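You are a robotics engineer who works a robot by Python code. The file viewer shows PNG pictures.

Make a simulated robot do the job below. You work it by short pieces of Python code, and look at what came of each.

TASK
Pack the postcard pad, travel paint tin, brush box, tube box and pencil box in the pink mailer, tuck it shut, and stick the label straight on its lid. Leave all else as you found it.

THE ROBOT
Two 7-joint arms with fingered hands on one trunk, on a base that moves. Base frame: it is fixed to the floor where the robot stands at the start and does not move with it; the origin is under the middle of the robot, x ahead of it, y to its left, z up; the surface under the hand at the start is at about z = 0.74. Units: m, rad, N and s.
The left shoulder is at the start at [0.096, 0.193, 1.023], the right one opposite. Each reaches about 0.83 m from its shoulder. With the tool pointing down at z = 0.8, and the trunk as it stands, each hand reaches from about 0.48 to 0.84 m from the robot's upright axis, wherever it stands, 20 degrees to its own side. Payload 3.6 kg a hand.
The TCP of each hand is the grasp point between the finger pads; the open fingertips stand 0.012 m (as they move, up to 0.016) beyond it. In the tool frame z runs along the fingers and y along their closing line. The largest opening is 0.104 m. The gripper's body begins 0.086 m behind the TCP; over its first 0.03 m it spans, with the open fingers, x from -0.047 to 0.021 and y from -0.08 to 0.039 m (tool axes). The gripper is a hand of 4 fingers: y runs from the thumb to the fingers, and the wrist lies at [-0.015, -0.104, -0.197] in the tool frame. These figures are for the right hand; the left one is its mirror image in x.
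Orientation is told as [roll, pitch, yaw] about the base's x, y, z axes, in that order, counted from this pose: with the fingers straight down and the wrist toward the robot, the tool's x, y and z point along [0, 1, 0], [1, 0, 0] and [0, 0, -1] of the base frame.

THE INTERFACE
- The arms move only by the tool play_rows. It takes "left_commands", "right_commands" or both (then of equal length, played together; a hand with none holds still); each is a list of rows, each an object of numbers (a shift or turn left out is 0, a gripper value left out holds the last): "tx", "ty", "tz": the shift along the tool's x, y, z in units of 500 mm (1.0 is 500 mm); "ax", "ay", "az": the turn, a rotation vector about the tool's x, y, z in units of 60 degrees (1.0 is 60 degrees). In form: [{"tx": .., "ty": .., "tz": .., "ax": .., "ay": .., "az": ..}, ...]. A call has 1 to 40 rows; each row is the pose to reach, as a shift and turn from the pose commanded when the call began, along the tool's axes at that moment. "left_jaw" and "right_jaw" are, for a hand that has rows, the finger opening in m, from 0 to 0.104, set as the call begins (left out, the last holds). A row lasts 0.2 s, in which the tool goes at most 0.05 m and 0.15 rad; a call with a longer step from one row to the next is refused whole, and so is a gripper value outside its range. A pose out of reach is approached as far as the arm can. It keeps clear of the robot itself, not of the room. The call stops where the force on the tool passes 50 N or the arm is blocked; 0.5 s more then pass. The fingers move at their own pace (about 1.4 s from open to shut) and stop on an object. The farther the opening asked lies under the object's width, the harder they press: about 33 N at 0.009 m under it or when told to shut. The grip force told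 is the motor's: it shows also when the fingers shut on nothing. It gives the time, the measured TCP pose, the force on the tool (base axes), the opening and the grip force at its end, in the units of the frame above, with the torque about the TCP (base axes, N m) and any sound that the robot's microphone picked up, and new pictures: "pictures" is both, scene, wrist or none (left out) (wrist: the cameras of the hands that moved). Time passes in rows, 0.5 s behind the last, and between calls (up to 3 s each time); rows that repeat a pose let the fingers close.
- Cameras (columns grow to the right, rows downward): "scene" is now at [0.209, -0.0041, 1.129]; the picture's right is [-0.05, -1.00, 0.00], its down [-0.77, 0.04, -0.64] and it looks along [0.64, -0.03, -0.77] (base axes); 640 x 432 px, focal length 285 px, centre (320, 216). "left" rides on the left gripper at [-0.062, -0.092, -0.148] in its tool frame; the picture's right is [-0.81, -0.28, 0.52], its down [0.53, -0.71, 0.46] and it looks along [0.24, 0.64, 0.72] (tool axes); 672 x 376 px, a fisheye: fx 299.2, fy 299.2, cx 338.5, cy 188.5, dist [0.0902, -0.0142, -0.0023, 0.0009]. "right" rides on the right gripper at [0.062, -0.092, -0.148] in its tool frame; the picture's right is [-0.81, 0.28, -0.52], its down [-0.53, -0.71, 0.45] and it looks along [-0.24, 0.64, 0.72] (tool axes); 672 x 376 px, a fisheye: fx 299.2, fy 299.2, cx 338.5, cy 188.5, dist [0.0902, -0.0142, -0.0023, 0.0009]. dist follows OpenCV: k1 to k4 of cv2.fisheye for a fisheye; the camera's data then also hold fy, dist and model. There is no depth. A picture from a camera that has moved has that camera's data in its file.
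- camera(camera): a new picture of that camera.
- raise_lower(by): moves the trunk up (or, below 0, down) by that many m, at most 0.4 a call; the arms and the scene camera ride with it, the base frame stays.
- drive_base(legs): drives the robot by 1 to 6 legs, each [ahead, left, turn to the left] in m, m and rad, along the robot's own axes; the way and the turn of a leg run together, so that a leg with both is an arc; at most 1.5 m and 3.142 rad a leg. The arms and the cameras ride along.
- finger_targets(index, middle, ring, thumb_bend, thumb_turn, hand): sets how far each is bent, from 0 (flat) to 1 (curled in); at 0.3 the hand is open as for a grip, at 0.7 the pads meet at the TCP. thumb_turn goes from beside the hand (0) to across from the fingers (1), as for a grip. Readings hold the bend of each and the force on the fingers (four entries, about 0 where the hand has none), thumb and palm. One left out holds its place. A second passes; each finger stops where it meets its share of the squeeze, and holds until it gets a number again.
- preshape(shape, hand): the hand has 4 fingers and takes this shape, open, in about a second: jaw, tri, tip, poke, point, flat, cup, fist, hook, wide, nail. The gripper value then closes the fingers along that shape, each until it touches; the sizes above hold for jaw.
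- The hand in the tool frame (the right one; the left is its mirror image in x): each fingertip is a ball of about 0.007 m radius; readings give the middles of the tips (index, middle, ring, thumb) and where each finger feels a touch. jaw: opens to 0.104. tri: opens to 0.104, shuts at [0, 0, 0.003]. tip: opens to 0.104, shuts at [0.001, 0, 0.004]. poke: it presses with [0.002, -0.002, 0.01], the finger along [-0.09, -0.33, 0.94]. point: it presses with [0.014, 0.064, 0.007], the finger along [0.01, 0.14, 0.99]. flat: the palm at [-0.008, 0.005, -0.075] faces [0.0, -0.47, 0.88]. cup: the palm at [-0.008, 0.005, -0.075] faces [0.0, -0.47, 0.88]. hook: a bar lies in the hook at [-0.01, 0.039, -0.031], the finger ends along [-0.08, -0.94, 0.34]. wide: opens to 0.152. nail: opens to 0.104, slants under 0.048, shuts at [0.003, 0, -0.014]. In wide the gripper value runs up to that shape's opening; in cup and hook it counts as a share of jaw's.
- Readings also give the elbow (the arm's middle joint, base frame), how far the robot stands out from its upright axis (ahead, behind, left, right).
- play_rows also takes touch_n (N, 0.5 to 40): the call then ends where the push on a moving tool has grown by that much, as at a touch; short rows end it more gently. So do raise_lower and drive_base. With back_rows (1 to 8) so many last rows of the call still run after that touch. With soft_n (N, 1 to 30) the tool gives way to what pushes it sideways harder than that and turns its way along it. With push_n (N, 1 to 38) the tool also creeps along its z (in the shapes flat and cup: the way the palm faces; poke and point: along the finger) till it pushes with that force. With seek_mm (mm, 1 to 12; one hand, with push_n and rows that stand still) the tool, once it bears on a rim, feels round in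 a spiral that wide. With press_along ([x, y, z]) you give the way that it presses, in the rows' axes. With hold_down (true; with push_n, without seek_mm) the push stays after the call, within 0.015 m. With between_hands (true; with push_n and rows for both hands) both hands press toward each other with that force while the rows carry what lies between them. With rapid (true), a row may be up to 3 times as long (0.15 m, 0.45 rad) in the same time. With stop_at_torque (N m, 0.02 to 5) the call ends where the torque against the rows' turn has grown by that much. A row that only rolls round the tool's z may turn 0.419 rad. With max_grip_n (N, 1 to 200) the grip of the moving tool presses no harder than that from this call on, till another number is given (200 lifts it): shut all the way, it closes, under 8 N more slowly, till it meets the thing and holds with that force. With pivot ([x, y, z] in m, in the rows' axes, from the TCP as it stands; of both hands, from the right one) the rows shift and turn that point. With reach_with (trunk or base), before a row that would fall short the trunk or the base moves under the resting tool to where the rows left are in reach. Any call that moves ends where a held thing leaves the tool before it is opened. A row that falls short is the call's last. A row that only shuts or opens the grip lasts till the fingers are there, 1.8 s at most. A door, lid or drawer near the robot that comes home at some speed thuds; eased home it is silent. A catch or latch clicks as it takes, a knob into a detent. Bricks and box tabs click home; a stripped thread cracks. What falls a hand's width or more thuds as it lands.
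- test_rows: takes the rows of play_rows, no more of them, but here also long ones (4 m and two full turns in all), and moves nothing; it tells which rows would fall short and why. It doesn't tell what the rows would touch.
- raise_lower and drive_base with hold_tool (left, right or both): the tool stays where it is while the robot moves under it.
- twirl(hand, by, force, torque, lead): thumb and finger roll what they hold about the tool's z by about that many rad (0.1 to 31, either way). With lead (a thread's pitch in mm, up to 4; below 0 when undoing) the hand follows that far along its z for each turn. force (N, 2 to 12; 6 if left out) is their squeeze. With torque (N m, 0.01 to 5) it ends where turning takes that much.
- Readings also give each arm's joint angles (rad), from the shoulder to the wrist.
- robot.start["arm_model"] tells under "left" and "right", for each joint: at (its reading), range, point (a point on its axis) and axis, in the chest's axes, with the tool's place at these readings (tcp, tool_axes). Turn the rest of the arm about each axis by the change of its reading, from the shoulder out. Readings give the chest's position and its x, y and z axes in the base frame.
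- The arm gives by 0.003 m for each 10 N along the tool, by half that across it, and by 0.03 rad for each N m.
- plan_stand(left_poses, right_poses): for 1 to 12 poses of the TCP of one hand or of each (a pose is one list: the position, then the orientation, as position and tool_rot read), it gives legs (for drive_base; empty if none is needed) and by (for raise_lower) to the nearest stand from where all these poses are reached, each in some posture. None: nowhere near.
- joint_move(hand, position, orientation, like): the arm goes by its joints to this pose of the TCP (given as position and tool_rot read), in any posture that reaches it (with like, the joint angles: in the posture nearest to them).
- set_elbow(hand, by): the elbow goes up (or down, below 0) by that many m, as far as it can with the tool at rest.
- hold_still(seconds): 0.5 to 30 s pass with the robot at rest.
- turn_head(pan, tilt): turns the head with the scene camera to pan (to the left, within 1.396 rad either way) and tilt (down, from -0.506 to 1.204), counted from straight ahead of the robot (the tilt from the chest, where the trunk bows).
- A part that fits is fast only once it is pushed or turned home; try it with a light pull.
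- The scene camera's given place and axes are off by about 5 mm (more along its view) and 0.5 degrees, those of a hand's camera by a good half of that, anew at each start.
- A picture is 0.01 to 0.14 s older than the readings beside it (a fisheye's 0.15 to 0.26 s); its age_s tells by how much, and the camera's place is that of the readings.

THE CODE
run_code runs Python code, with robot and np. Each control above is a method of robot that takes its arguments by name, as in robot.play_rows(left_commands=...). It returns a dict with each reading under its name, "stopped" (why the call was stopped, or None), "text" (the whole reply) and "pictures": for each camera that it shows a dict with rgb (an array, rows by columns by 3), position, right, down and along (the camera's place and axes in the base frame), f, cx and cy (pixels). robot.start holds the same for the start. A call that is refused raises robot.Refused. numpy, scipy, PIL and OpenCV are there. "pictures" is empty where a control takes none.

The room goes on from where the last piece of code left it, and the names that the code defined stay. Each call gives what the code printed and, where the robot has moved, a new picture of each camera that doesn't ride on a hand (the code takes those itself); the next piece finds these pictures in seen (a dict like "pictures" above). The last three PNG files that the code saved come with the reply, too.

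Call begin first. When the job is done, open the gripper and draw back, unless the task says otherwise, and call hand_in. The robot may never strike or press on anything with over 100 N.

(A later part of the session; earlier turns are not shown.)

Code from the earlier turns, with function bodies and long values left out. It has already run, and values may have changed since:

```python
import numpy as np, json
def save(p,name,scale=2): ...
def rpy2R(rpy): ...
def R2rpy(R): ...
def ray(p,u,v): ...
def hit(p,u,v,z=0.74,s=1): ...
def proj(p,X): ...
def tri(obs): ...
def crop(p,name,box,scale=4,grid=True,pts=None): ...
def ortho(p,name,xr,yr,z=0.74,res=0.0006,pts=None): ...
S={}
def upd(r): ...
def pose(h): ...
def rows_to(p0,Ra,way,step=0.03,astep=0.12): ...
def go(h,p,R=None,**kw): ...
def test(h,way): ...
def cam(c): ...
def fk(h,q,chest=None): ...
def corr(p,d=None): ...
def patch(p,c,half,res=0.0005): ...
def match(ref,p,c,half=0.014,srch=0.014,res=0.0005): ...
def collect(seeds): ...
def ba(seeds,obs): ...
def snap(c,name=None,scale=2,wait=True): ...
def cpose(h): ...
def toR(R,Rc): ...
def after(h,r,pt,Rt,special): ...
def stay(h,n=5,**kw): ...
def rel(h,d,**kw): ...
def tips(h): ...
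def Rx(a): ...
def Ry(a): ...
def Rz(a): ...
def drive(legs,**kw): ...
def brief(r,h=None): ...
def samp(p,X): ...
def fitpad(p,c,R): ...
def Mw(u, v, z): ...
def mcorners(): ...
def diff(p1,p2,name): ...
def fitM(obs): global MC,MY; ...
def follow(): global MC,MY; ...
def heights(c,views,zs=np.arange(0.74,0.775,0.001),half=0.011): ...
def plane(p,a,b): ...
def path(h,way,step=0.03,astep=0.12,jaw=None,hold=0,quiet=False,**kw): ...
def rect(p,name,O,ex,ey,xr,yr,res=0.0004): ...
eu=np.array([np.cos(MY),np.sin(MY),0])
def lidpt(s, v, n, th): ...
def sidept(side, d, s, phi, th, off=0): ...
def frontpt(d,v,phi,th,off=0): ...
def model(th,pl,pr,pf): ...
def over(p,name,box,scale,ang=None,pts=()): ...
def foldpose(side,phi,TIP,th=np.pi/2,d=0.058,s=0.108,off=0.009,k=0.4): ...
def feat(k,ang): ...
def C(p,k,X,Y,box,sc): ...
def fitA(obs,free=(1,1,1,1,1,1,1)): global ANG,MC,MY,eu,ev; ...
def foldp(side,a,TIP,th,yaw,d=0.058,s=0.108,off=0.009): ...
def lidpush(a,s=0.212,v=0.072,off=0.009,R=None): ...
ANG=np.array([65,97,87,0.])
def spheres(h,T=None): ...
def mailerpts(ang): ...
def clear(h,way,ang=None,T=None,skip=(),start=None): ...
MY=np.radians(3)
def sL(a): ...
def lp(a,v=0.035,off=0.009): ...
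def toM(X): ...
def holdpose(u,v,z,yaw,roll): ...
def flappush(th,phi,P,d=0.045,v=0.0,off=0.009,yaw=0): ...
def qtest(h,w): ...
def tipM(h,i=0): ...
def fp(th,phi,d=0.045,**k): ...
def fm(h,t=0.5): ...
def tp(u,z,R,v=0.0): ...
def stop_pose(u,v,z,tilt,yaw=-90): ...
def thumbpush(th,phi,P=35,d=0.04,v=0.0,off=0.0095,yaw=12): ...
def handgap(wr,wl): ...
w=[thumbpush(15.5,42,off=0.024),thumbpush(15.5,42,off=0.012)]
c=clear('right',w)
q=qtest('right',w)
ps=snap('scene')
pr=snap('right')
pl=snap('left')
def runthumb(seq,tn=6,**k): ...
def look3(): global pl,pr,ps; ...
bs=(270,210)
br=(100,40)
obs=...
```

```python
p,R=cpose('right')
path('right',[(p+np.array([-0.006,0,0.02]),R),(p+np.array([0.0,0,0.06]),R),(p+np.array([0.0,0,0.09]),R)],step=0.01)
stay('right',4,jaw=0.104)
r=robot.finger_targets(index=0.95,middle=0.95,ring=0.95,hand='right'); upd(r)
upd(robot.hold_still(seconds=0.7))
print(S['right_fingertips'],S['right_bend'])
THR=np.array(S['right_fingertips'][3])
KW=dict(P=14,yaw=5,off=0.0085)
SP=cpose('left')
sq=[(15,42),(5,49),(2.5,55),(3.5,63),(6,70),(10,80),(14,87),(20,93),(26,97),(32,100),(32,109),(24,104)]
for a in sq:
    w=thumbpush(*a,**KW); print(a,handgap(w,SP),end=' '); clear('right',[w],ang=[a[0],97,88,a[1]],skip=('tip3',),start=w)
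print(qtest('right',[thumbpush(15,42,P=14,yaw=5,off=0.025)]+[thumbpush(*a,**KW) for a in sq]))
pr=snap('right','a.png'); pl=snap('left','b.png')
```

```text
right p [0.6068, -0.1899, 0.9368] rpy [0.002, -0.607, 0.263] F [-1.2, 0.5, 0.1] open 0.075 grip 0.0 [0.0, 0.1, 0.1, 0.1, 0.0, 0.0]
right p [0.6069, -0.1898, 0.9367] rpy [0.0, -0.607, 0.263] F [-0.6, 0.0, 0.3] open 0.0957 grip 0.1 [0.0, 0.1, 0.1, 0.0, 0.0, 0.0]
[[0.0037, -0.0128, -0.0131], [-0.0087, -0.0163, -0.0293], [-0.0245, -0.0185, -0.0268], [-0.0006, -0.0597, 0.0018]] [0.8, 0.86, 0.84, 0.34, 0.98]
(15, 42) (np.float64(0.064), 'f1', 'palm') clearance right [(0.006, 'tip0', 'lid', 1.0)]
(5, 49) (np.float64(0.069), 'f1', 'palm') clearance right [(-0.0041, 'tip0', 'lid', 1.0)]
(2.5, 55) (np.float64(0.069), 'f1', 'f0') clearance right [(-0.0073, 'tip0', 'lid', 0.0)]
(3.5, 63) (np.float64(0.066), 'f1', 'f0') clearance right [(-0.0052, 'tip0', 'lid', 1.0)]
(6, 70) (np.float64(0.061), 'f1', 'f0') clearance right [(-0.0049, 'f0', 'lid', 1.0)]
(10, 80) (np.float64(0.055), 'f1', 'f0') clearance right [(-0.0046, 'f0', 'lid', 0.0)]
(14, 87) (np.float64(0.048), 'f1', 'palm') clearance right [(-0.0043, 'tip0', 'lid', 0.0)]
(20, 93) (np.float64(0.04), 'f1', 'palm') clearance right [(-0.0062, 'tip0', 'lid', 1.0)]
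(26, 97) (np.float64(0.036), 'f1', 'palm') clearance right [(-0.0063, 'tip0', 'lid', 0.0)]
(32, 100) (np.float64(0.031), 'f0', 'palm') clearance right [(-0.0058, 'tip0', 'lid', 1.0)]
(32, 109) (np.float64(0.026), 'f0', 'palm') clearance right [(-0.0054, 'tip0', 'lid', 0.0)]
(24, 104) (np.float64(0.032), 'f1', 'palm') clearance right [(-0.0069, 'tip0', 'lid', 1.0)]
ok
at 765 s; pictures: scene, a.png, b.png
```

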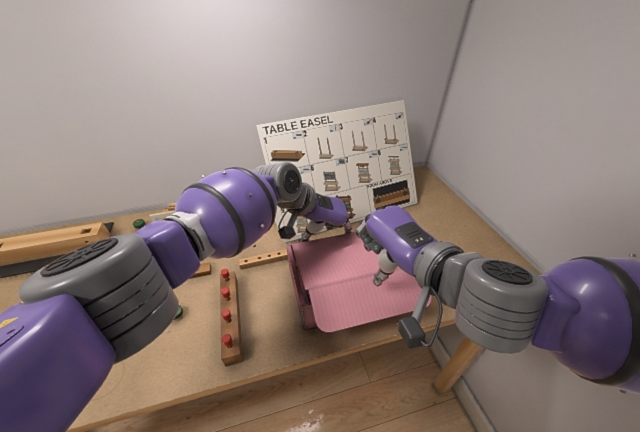

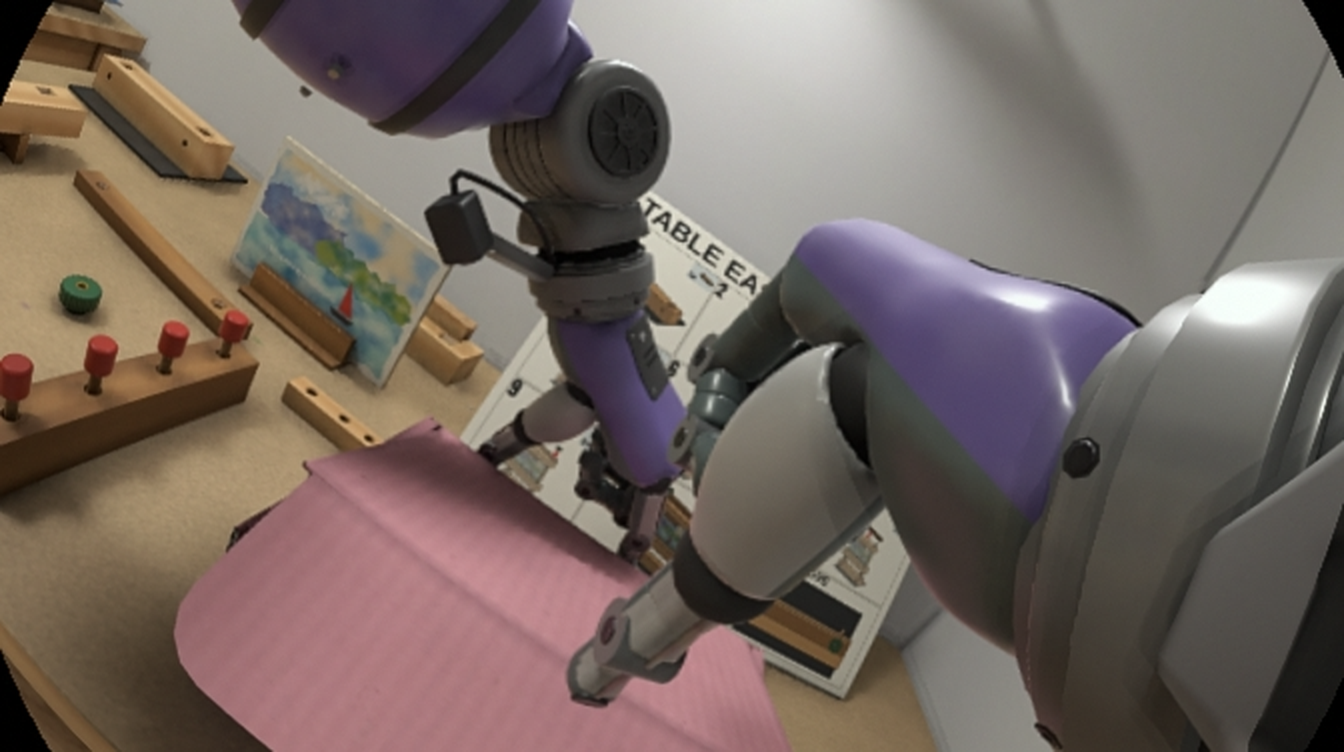

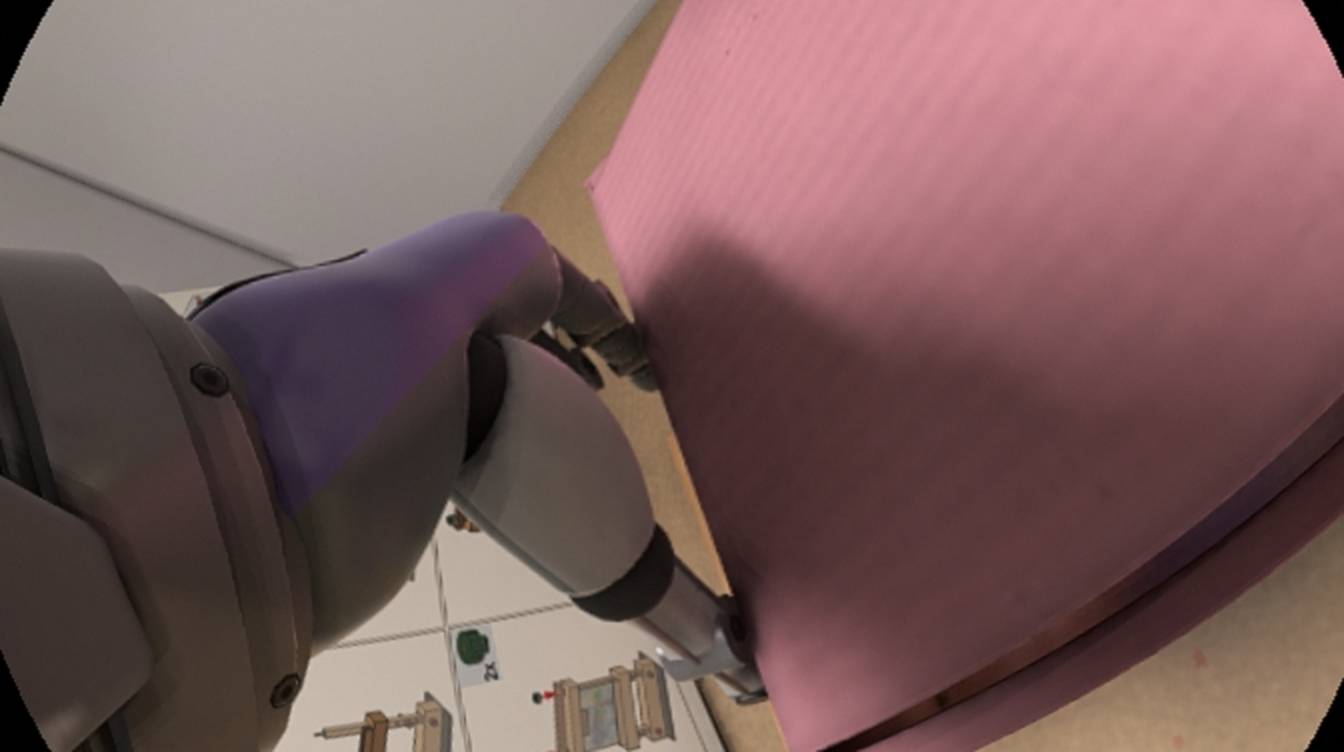

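```python
r=robot.finger_targets(index=1.0,middle=1.0,ring=1.0,hand='right'); upd(r)
print(S['right_fingertips'],S['right_bend'],S['right_finger forces'])
upd(robot.hold_still(seconds=1.0))
print(S['right_fingertips'],S['right_bend'],S['right_finger forces'])
THR=np.array(S['right_fingertips'][3])
for P in (14,20):
  KW=dict(P=P,yaw=5,off=0.0085)
  for a in [(2.5,55),(10,80),(20,93),(32,109),(24,104)]:
    w=thumbpush(*a,**KW); print(P,a,end=' '); clear('right',[w],ang=[a[0],97,88,a[1]],skip=('tip3',),start=w)
```

```text
[[0.005, -0.0055, -0.0581], [-0.0085, -0.0073, -0.0585], [-0.0243, -0.0093, -0.0636], [0.0, -0.06, 0.0011]] [1.0, 1.0, 1.0, 0.33, 0.99] [0.1, 0.0, 0.0, 0.0, 0.0, 0.1]
[[0.005, -0.0055, -0.0581], [-0.0085, -0.0073, -0.0585], [-0.0243, -0.0093, -0.0636], [0.0, -0.06, 0.0011]] [1.0, 1.0, 1.0, 0.33, 0.99] [0.0, 0.0, 0.0, 0.0, 0.0, 0.0]
14 (2.5, 55) clearance right [(0.0064, 'thumb', 'front', 1.0)]
14 (10, 80) clearance right [(0.0034, 'thumb', 'front', 0.0)]
14 (20, 93) clearance right [(0.0029, 'thumb', 'front', 1.0)]
14 (32, 109) clearance right [(0.0022, 'thumb', 'front', 1.0)]
14 (24, 104) clearance right [(0.0016, 'thumb', 'front', 1.0)]
20 (2.5, 55) clearance right [(0.0073, 'thumb', 'front', 0.0)]
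20 (10, 80) clearance right [(0.0045, 'thumb', 'front', 1.0)]
20 (20, 93) clearance right [(0.004, 'thumb', 'front', 1.0)]
20 (32, 109) clearance right [(0.0033, 'thumb', 'front', 1.0)]
20 (24, 104) clearance right [(0.0027, 'thumb', 'front', 0.0)]
at 769 s; pictures: scene
```

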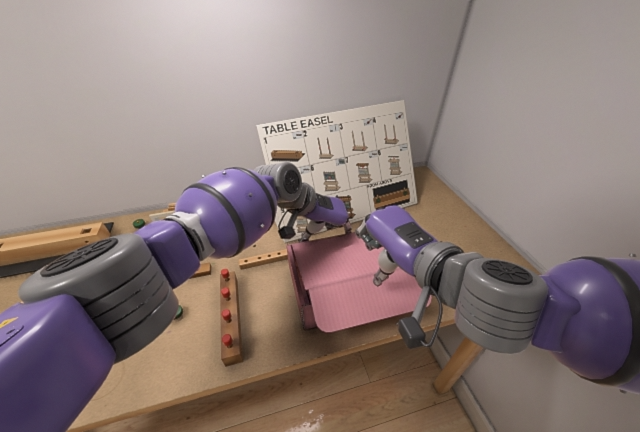

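```python
def Pof(a): return float(np.clip(a[1]-a[0]-47,10,28))
def runthumb(seq,tn=6,**k):
    for a in seq:
        kk=dict(P=Pof(a),yaw=5,off=0.0085); kk.update(k)
        r=path('right',[thumbpush(*a,**kk)],step=0.004,hold=1,touch_n=tn,quiet=True)
        F=fm('right'); ps_=np.radians(a[1]-a[0]); Fn=-F[0]*np.sin(ps_)+F[2]*np.cos(ps_); Ft=-(F[0]*np.cos(ps_)+F[2]*np.sin(ps_))
        tc=S['right_touch'][3] if S.get('right_touch') else None
        print(a,'F',F,'Fn %.1f Ft %.1f'%(Fn,Ft),'tip',tipM('right',3),'cmd',toM(frontpt(kk.get('d',0.04),0,np.radians(a[1]),np.radians(a[0]),0.0085)),'touch',None if tc is None else (np.array(tc)-S['right_fingertips'][3]).round(4),'L',S['left_finger forces'][0:5:4],np.round(S['left_mean force'],1))
        if r['stopped']: break
    ANG[0]=a[0]; ANG[3]=a[1]
ANG[0]=15; ANG[3]=42
w=[thumbpush(15,42,P=10,yaw=5,off=0.03),thumbpush(15,42,P=10,yaw=5,off=0.012)]
c=clear('right',w); q=qtest('right',w); print(q); assert q=='ok' and c>0
path('right',w,step=0.01,hold=1)
runthumb([(10,45),(5,49),(2.5,55),(3.2,62),(4.5,68),(7,74)])
look3()
```

```text
clearance right [(0.0205, 'tip3', 'front', 1.0), (0.0025, 'tip3', 'front', 1.0)]
ok
right p [0.6167, -0.1916, 0.8679] rpy [0.002, -0.176, 0.144] F [0.0, 0.5, 1.1] open 0.0661 grip 0.0 [0.0, 0.0, 0.0, 0.0, 0.0, 0.0]
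(10, 45) F [0.  0.2 0.1] Fn 0.1 Ft -0.1 tip [-0.1131 -0.0012  0.836 ] cmd [-0.1128  0.      0.8349] touch [0.     0.002  0.0069] L [1.0, 0.0] [ 0.6 -0.1  0.3]
(5, 49) F [-0.8 -0.3  0.2] Fn 0.7 Ft 0.4 tip [-0.1118 -0.0008  0.816 ] cmd [-0.1116  0.      0.8158] touch [0.0003 0.0031 0.0065] L [1.0, 0.1] [1.6 0.3 0.4]
(2.5, 55) F [-1.1  0.2  2.9] Fn 2.6 Ft -1.6 tip [-0.1111  0.001   0.8059] cmd [-0.1084  0.      0.8042] touch [0.0004 0.0044 0.0049] L [1.0, 0.1] [1.2 0.1 0.4]
(3.2, 62) F [-2.1 -0.4  4. ] Fn 3.9 Ft -2.3 tip [-0.1105  0.0011  0.8065] cmd [-0.1052  0.      0.8028] touch [-0.0005  0.0037  0.0052] L [1.1, 0.1] [ 1.4 -0.   0.1]
(4.5, 68) F [-2.9 -0.   2.9] Fn 3.9 Ft -1.3 tip [-0.1095  0.0015  0.8055] cmd [-0.1025  0.      0.8042] touch [0.0011 0.0023 0.0046] L [1.3, 0.0] [ 0.9 -0.1  0.5]
(7, 74) F [-2.7 -0.1  0.5] Fn 2.7 Ft 0.6 tip [-0.1071  0.0015  0.8079] cmd [-0.0998  0.      0.8094] touch [-0.0011  0.0032  0.0045] L [1.5, 0.1] [ 1.5 -0.6  0.5]
at 786 s; pictures: scene, c.png, a.png, b.png
```

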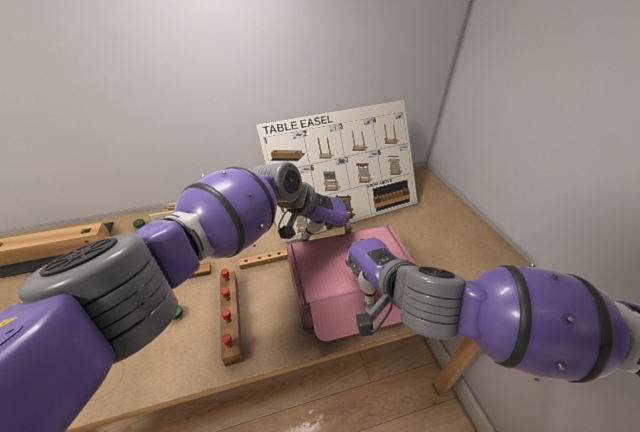

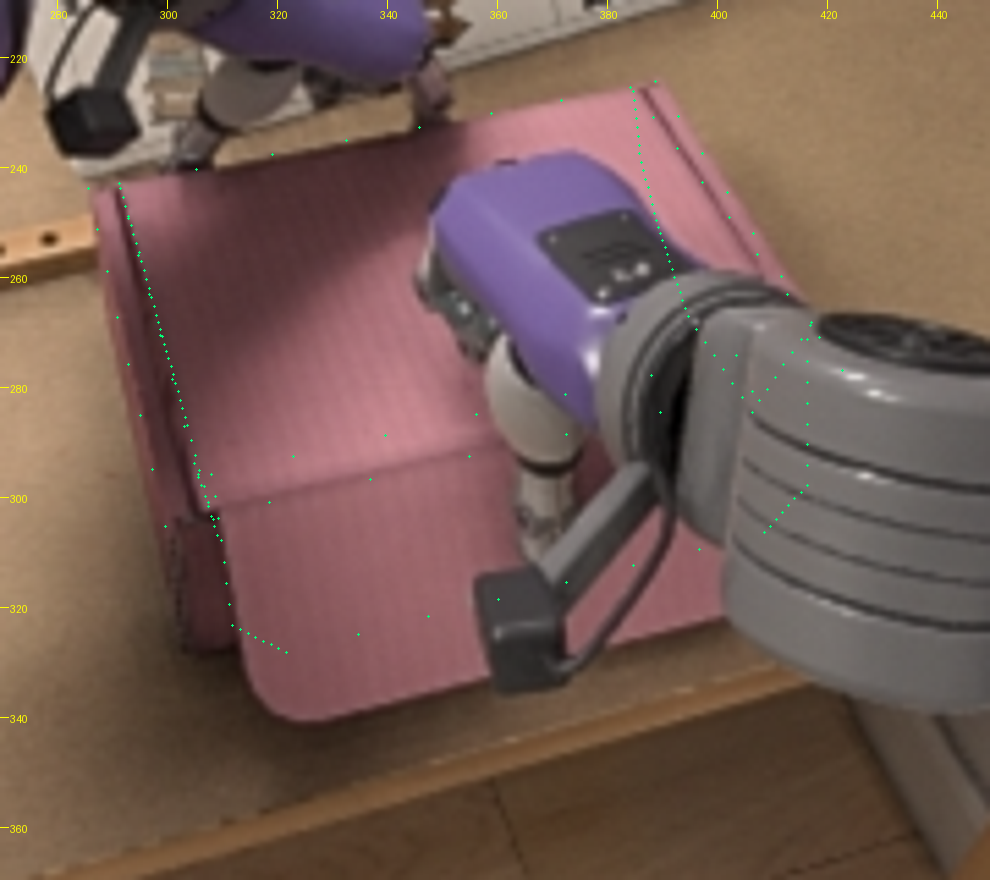

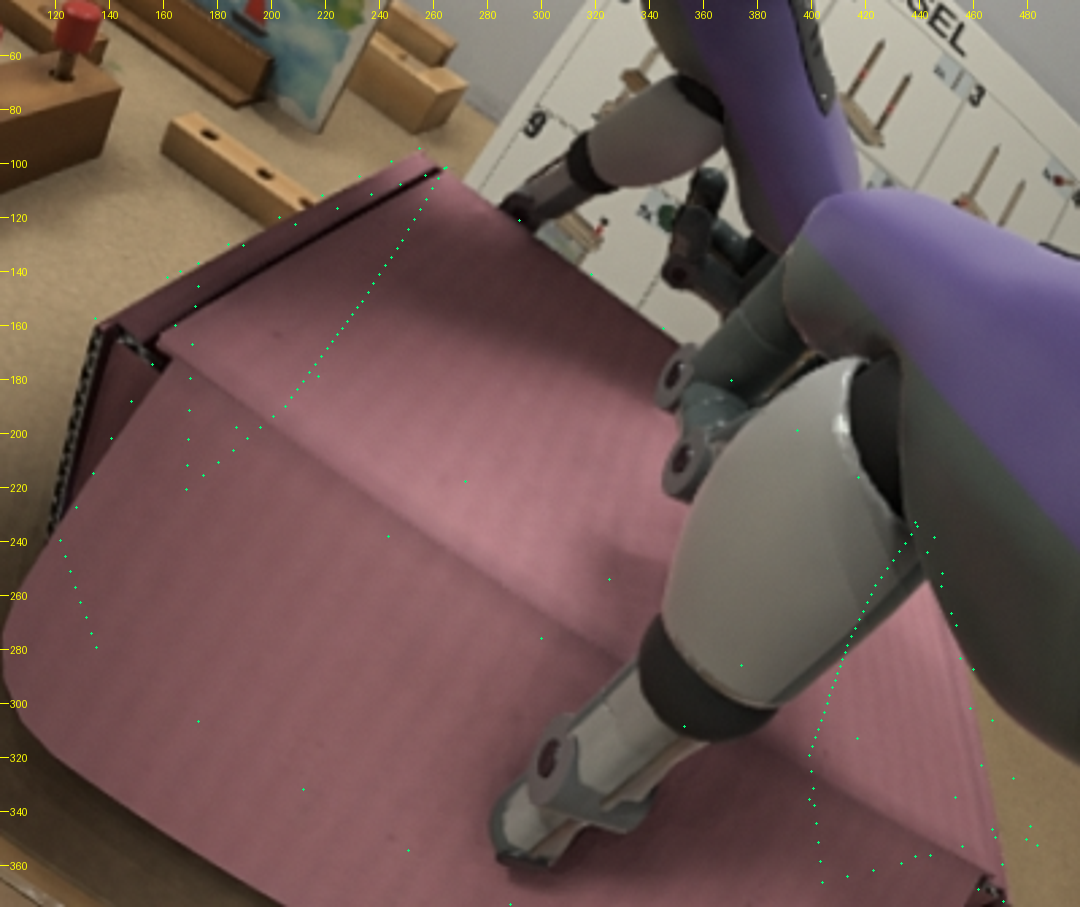

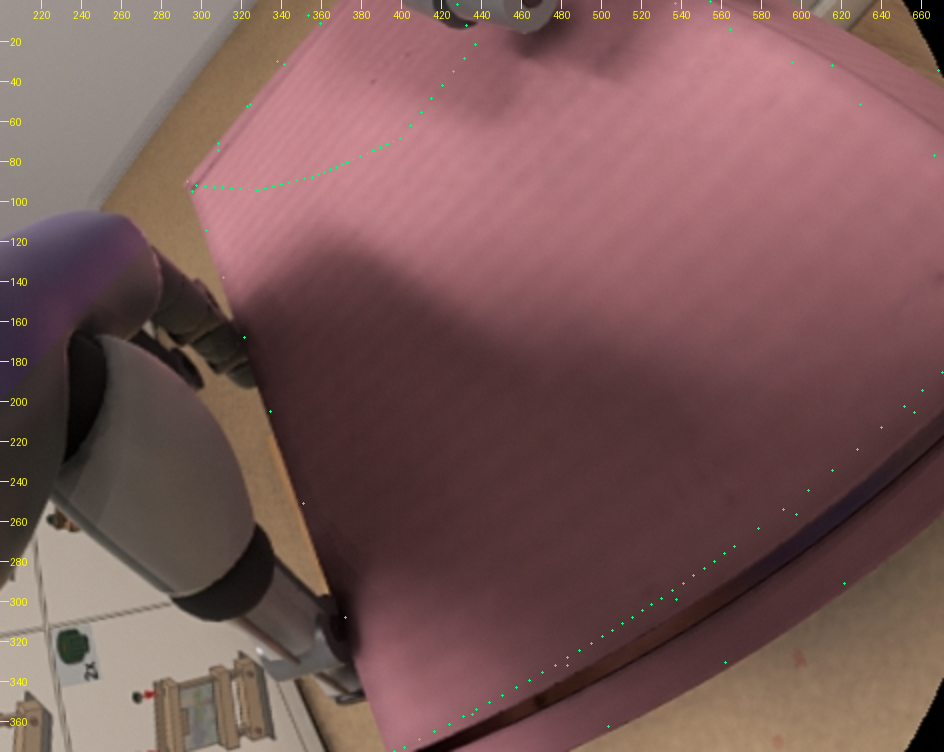

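```python
print(S['right_fingertips'][3],S['right_bend'])
def servo(seq,d=0.04,maxstep=0.005,tn=6,P=None,its=3,tol=0.0015):
    for a in seq:
        tgt=frontpt(d,0,np.radians(a[1]),np.radians(a[0]),0.0085)
        R=rpy2R((0,0,MY+np.radians(5)))@Rx(np.radians(-(Pof(a) if P is None else P)))
        for it in range(its):
            p,Rm=pose('right'); T=np.array(S['right_fingertips'][3]); e=tgt-(p+Rm@T)
            if it and np.linalg.norm(e)<tol: break
            n=np.linalg.norm(e); e=e*min(1,maxstep/n)
            pc,Rc=cpose('right')
            r=path('right',[(pc+Rc@T+e-R@T,R)],step=0.004,hold=1,touch_n=tn,quiet=True)
            if r['stopped']: return
        F=fm('right'); ps_=np.radians(a[1]-a[0]); Fn=-F[0]*np.sin(ps_)+F[2]*np.cos(ps_); Ft=-(F[0]*np.cos(ps_)+F[2]*np.sin(ps_))
        tc=S['right_touch'][3] if S.get('right_touch') else None
        print(a,'F',F,'Fn %.1f Ft %.1f'%(Fn,Ft),'tip',tipM('right',3),'tgt',toM(tgt),'T',S['right_fingertips'][3],'touch',None if tc is None else (np.array(tc)-S['right_fingertips'][3]).round(4),'L',S['left_finger forces'][0:5:4],np.round(S['left_mean force'],1))
        ANG[0]=a[0]; ANG[3]=a[1]
servo([(5,66),(7,74)])
look3()
```

```text
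[0.0005, -0.0648, 0.0003] [1.0, 1.0, 1.0, 0.29, 0.99]
(5, 66) F [-3.5  0.4  5.4] Fn 5.7 Ft -3.0 tip [-0.1044  0.0014  0.8076] tgt [-0.1037  0.      0.8066] T [0.0006, -0.0656, -0.0013] touch [0.0012 0.0034 0.0051] L [1.7, 0.3] [2.3 0.6 0.8]
(7, 74) F [-5.2  0.6  0.8] Fn 5.1 Ft 1.3 tip [-0.0999 -0.0017  0.8087] tgt [-0.0998  0.      0.8094] T [0.0023, -0.0688, -0.0015] touch [-0.0001  0.0022  0.0045] L [4.3, 0.3] [ 4.3 -0.   0.8]
at 796 s; pictures: scene, c.png, a.png, b.png
```

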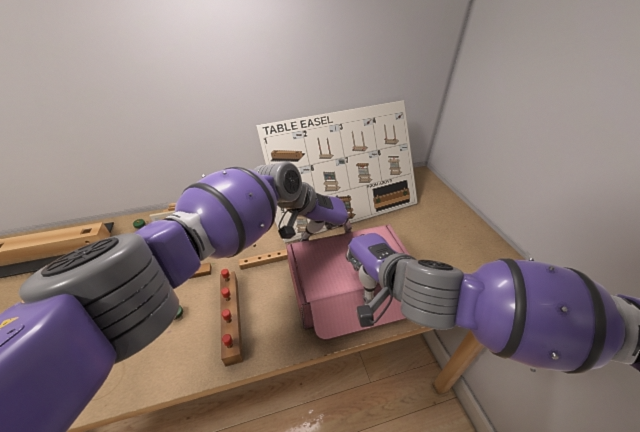

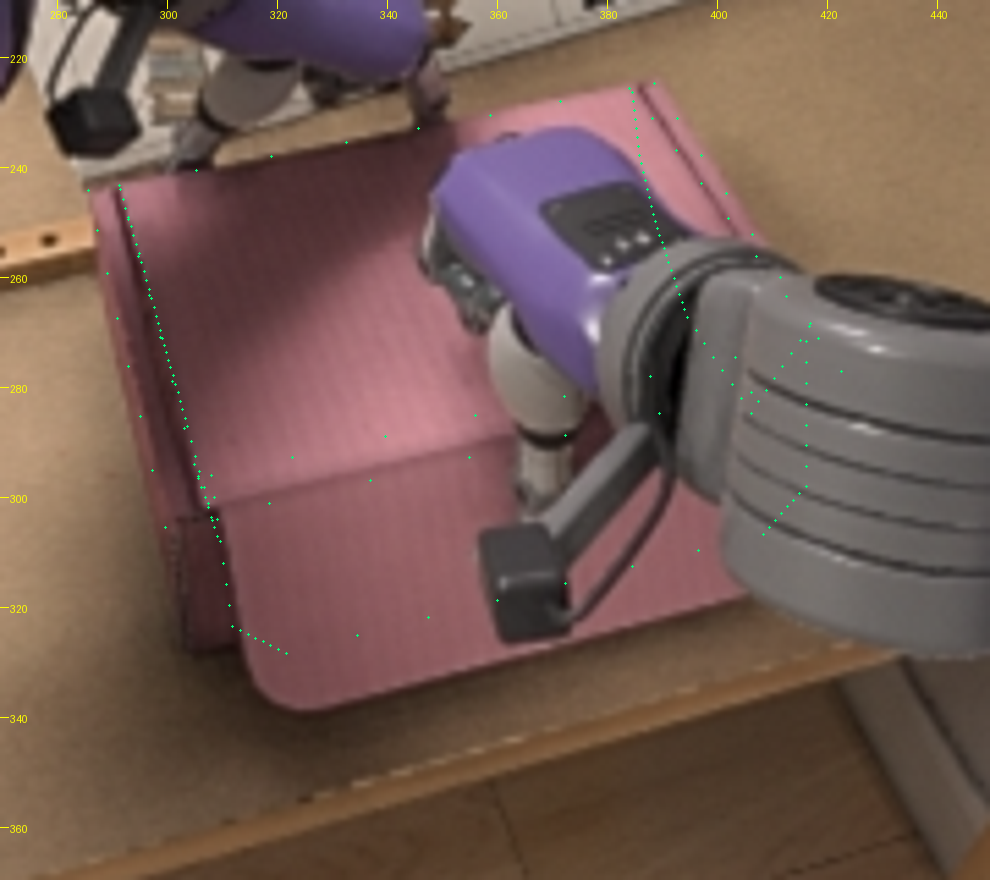

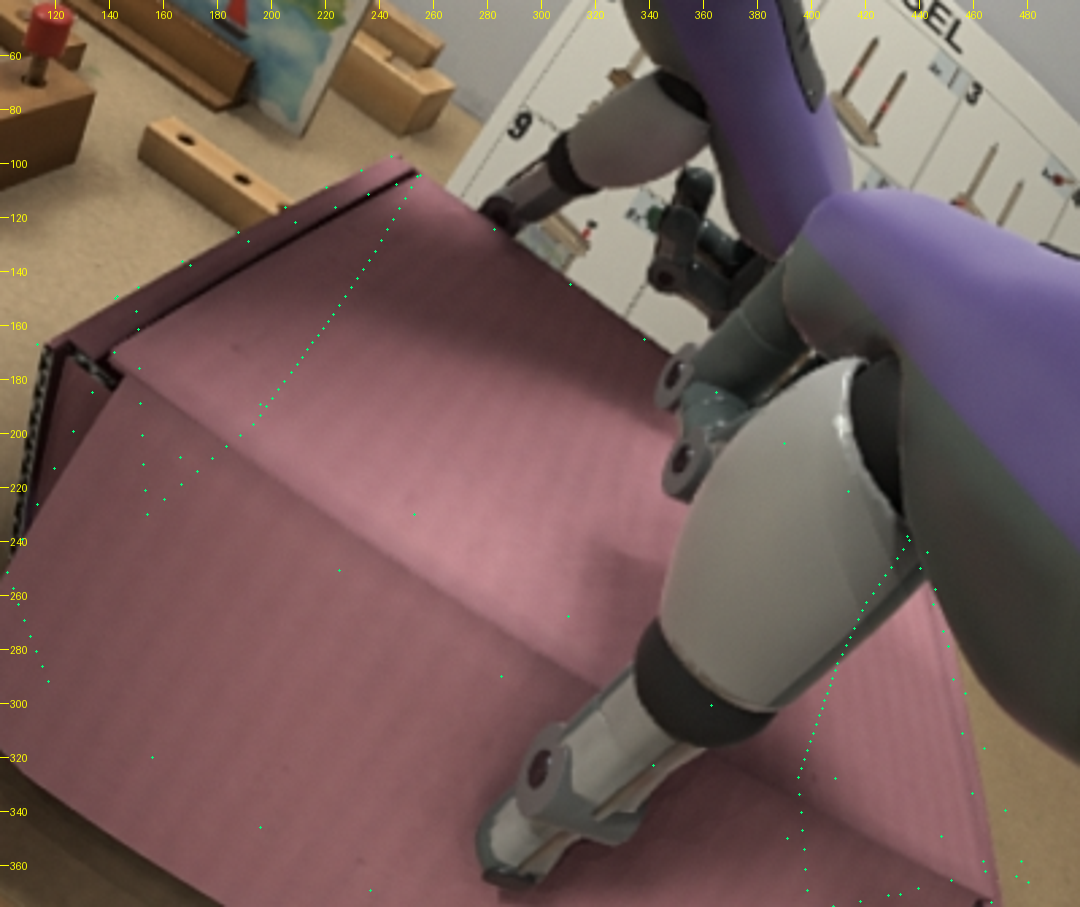

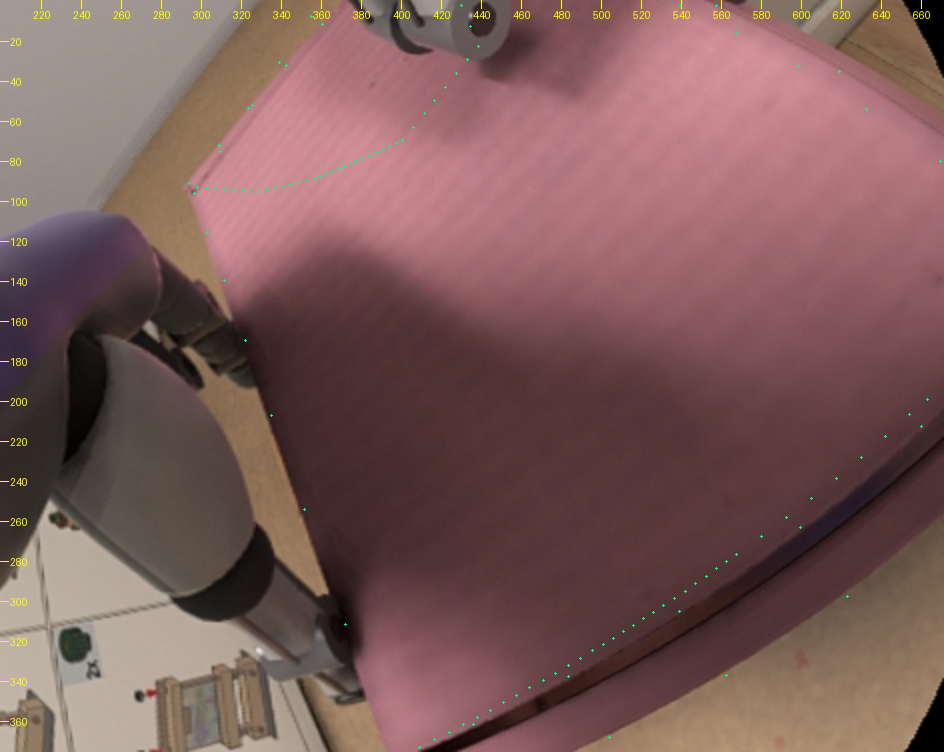

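```python
servo([(4.5,68),(6,75),(8,80)],d=0.034,tol=0.001)
look3()
```

```text
(4.5, 68) F [-4.7 -0.1  3.4] Fn 5.7 Ft -0.9 tip [-0.0992 -0.0017  0.8096] tgt [-0.0998  0.      0.8095] T [-0.0006, -0.069, -0.0028] touch [0.0008 0.0038 0.0048] L [4.1, 0.3] [ 4.5 -1.1  1. ]
(6, 75) F [-7.5 -1.2  1.3] Fn 7.5 Ft 1.5 tip [-0.0969  0.0005  0.8126] tgt [-0.0968 -0.      0.8115] T [-0.0007, -0.0707, -0.0032] touch [-0.0005  0.0026  0.0058] L [4.8, 1.3] [5.8 1.6 0.8]
(8, 80) F [-6.1  0.5  2.1] Fn 6.5 Ft -0.1 tip [-0.0936 -0.      0.8168] tgt [-0.0946  0.      0.8159] T [0.0012, -0.0704, -0.0027] touch [-0.0003  0.0043  0.0044] L [4.8, 2.0] [7.2 0.2 1.2]
at 809 s; pictures: scene, c.png, a.png, b.png
```

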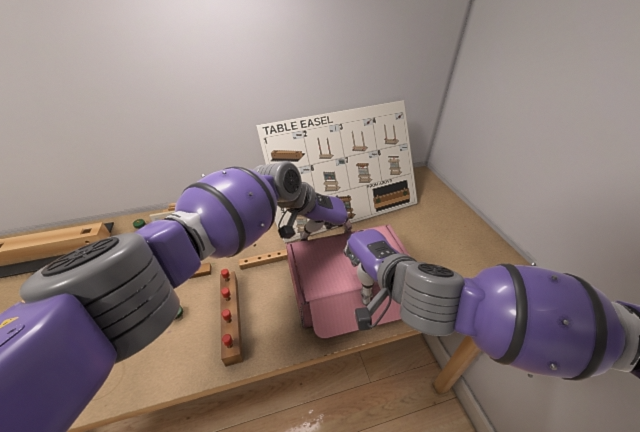

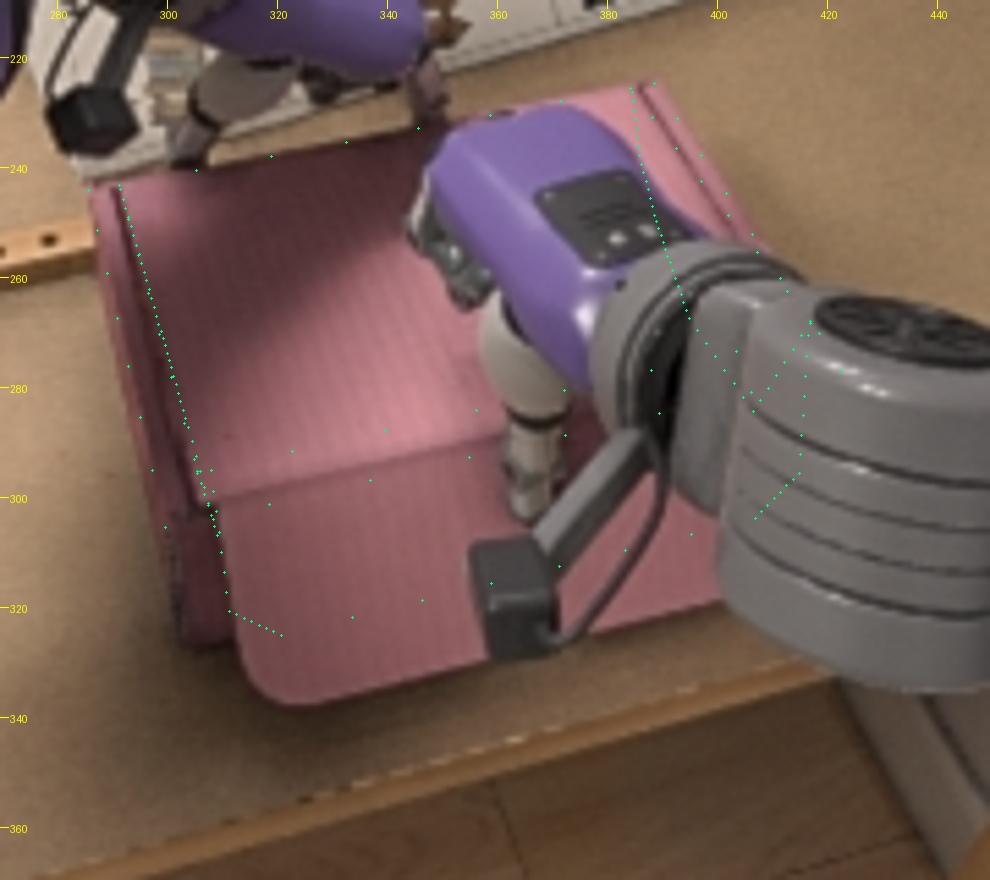

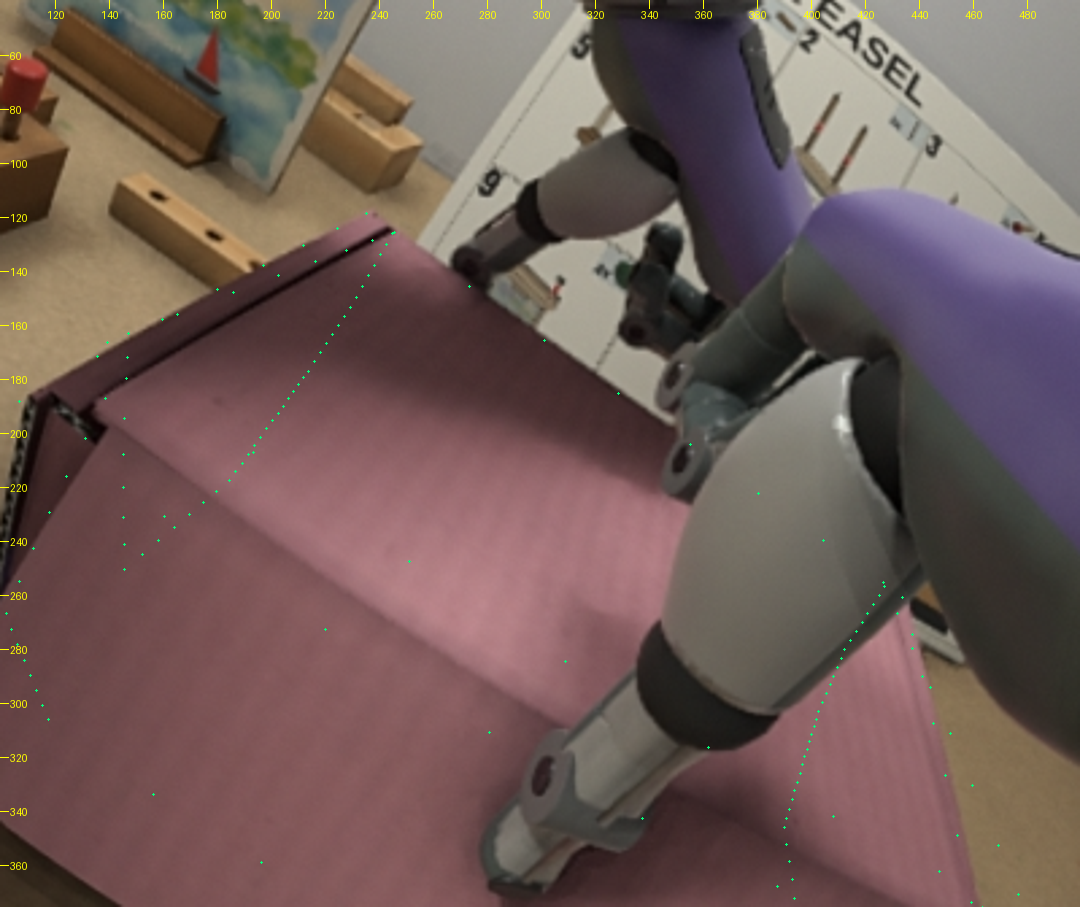

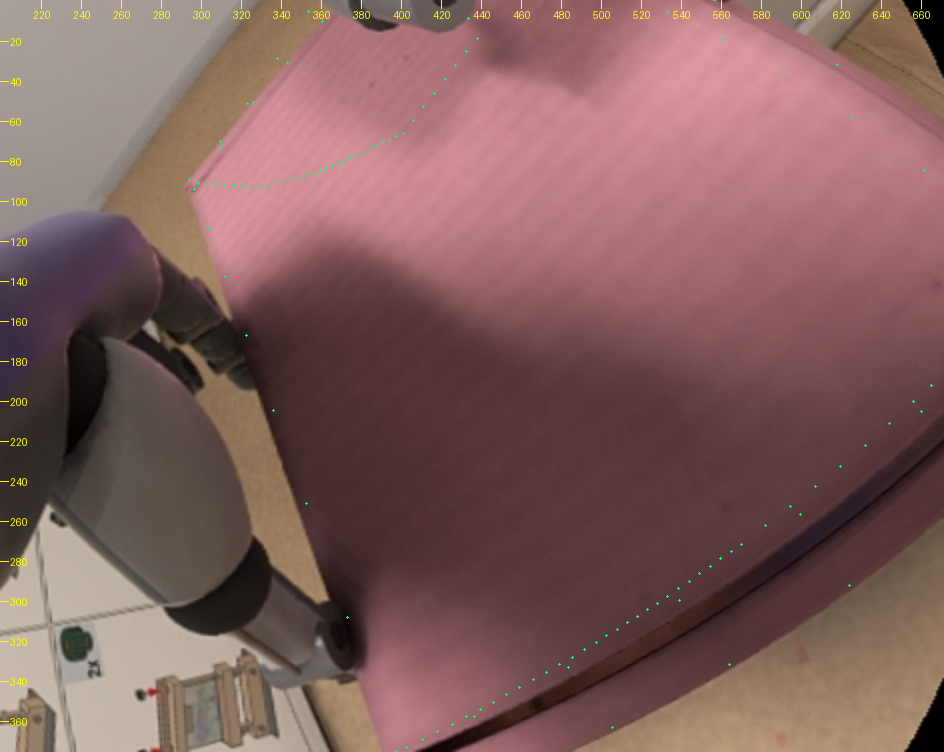

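```python
p,R=cpose('right')
path('right',[(p-0.012*eu,R),(p-0.026*eu+np.array([0,0,0.004]),R),(p-0.034*eu+np.array([0,0,0.025]),R),(p-0.03*eu+np.array([0,0,0.07]),R)],step=0.006)
def pinchpose(th,phi,P,d=0.064,v=0.0,yaw=15,back=0):
    R=rpy2R((0,0,MY+np.radians(yaw)))@Rx(np.radians(-P))
    return frontpt(d,v,np.radians(phi),np.radians(th),0)-R@np.array([0,0,0.003+back]),R
for yaw in (10,25):
  for P0,P1 in ((90,100),(95,110),(100,120),(105,130)):
    w=[pinchpose(22,30,60,d=0.09,yaw=yaw),pinchpose(15,42,P0,yaw=yaw,back=0.035),pinchpose(15,42,P0,yaw=yaw),pinchpose(44,42,P0,yaw=yaw),pinchpose(44,70,(P0+P1)/2,yaw=yaw),pinchpose(44,100,P1,yaw=yaw)]
    print(yaw,P0,P1,qtest('right',w))
ANG[0]=15; ANG[3]=42
look3()
```

```text
right p [0.6166, -0.1916, 0.9134] rpy [-0.002, -0.432, 0.144] F [-0.8, -0.4, 0.8] open 0.0662 grip 0.1 [0.0, 0.0, 0.0, 0.0, 0.0, 0.0]
10 90 100 ok
10 95 110 ok
10 100 120 ok
10 105 130 ok
25 90 100 ok
25 95 110 ok
25 100 120 ok
25 105 130 right hand would fall short: row 19 (row 19: joint 6, 7 at its end (1 is at the shoulder); short by 0.019 m and 0.122 rad; the last pose is in reach with the trunk moved by -0.05 m; with reach_with the robot looks for a place from which the rows are in reach) |
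at 816 s; pictures: scene, c.png, a.png, b.png
```

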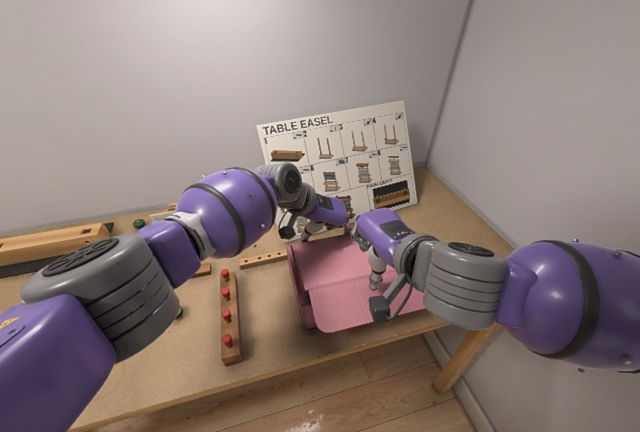

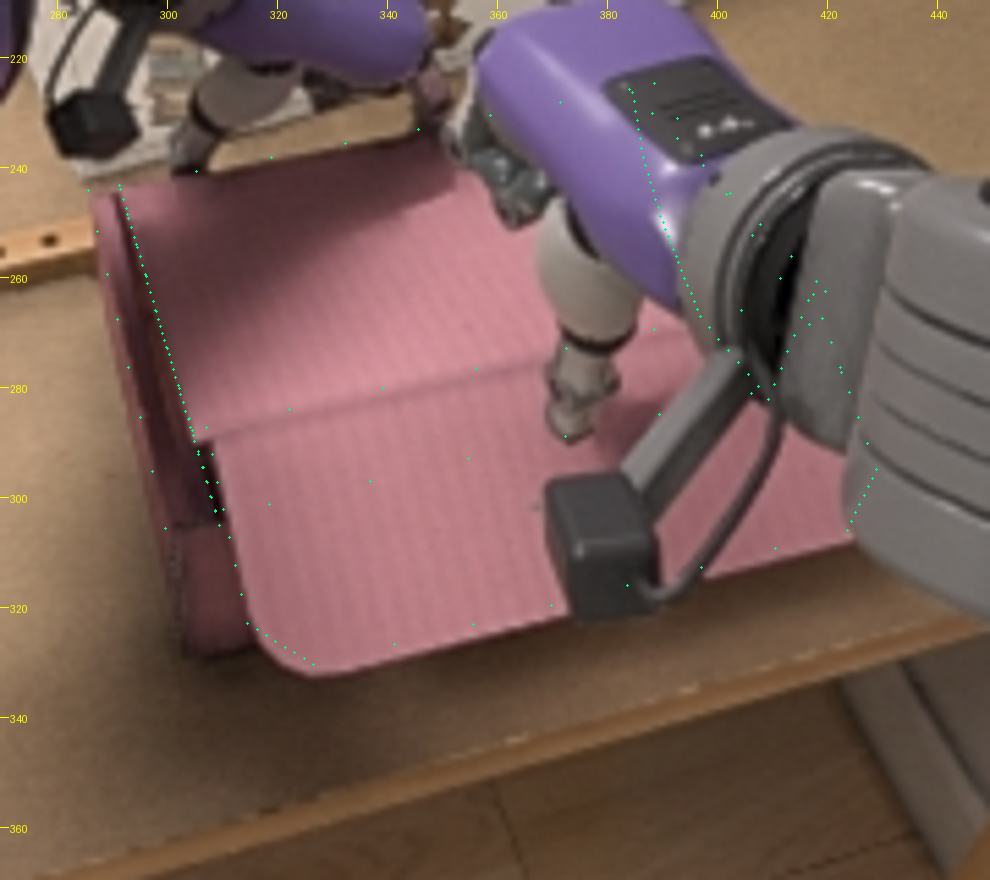

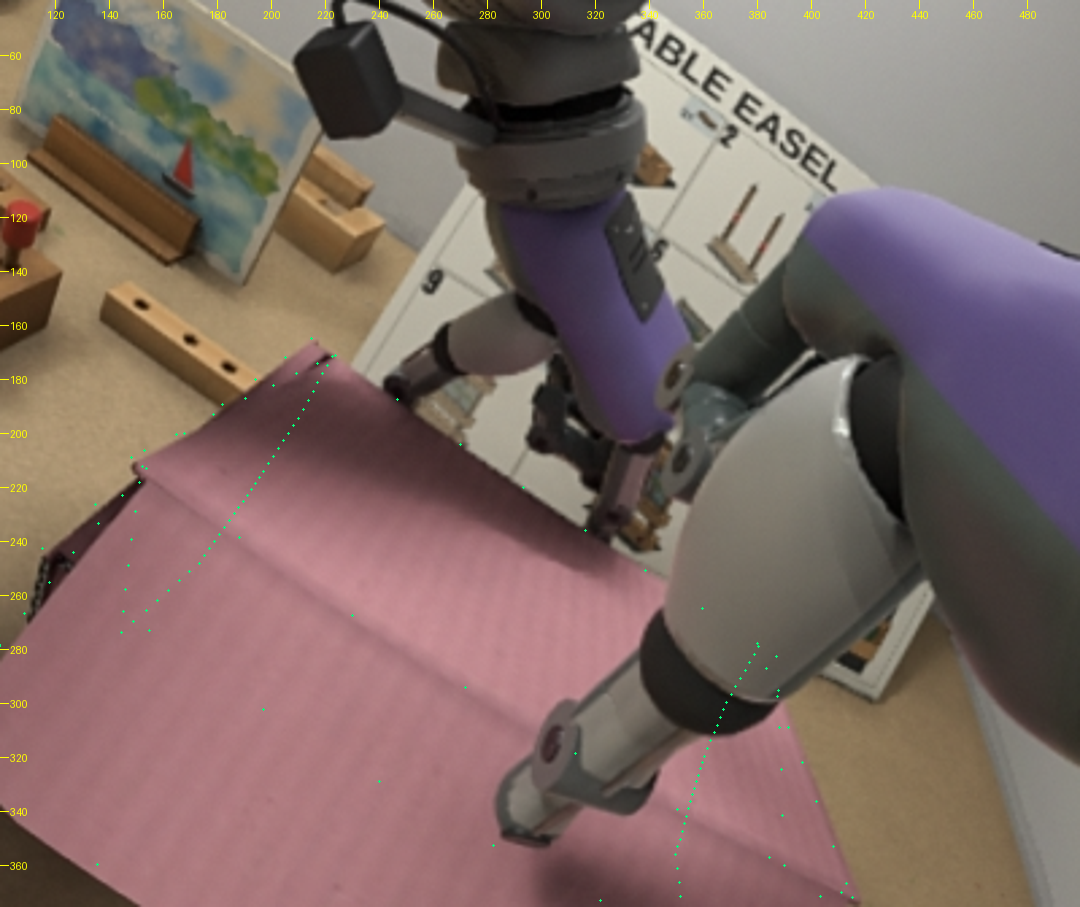

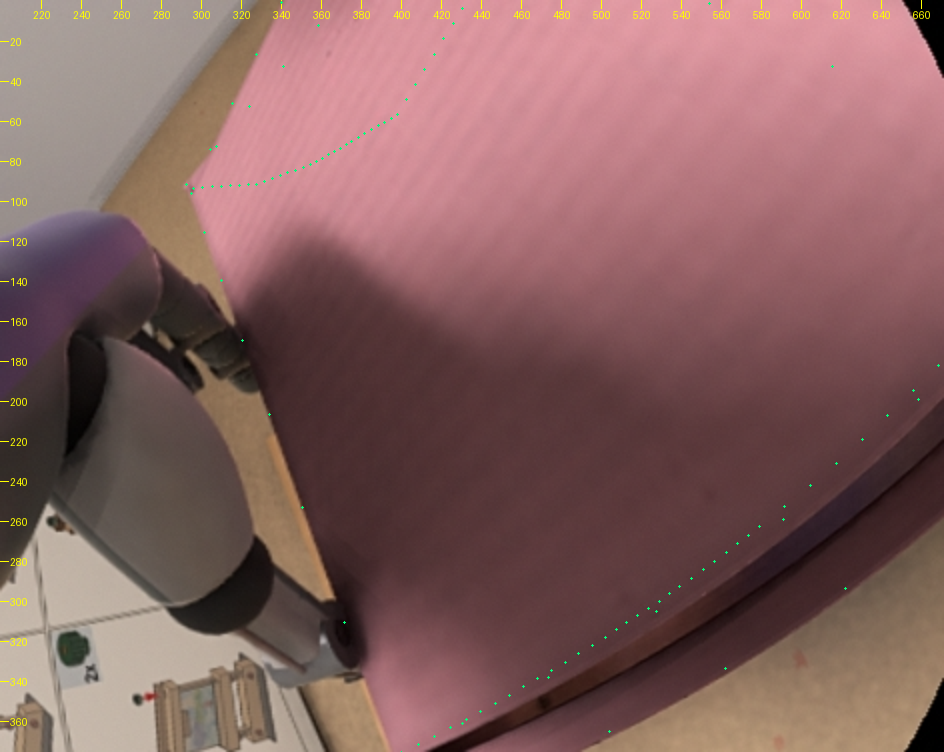

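```python
def tablegap(h,w):
    P,rad,nm=spheres(h); W=w[0]+P@w[1].T; xe=0.465+(0.68-W[:,1])*0.06+0.012-0.012
    dx=np.maximum(xe-W[:,0],0); dz=np.maximum(W[:,2]-0.739,0); d=np.hypot(dx,dz)-rad; i=d.argmin(); return round(float(d[i]),3),nm[i]
SP=cpose('left')
for th in (36,40,44): clear('left',[SP],ang=[th,97,88,60],start=SP,skip=('f0','thumb','tip0','tip3'))
rel('right',(0.0,0,0.03),quiet=True)
r=robot.preshape(shape='tri',hand='right'); upd(r)
stay('right',5,jaw=0.045)
print(S['right_fingertips'])
w=[pinchpose(24,24,55,d=0.095,yaw=10),pinchpose(15,42,80,yaw=10,back=0.05),pinchpose(15,42,105,yaw=10,back=0.035)]
c=clear('right',w); q=qtest('right',w); print(q,[tablegap('right',x) for x in w+[pinchpose(15,42,105,yaw=10),pinchpose(40,100,130,yaw=10)]])
```

```text
clearance left [(0.0231, 'cam', 'lid', 0.0)]
clearance left [(0.0131, 'cam', 'side1', 1.0)]
clearance left [(0.003, 'cam', 'lid', 0.0)]
right p [0.6153, -0.1911, 0.9423] rpy [-0.002, -0.432, 0.142] F [0.0, 0.3, -0.6] open 0.0435 grip 0.1 [0.0, 0.0, 0.0, 0.0, 0.0, 0.0]
[[0.0072, 0.0293, 0.0038], [-0.0095, 0.0299, 0.0038], [-0.0243, -0.0067, -0.0545], [0.0005, -0.0316, 0.0034]]
clearance right [(0.0372, 'tip3', 'front', 0.89), (0.0311, 'tip3', 'front', 0.5), (0.0273, 'tip3', 'front', 0.9)]
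right hand would fall short: row 1, 2, 3, 4, 5 (row 1: joint 4 at its end (1 is at the shoulder); short by 0.007 m and 0.035 rad; another posture of the arm reaches the last pose; with reach_with the robot looks for a place from which the rows are in reach) | ri [(0.116, 'tip3'), (0.071, 'tip3'), (0.041, 'thumb'), (0.034, 'thumb'), (-0.057, 'wrist')]
at 822 s; pictures: scene
```

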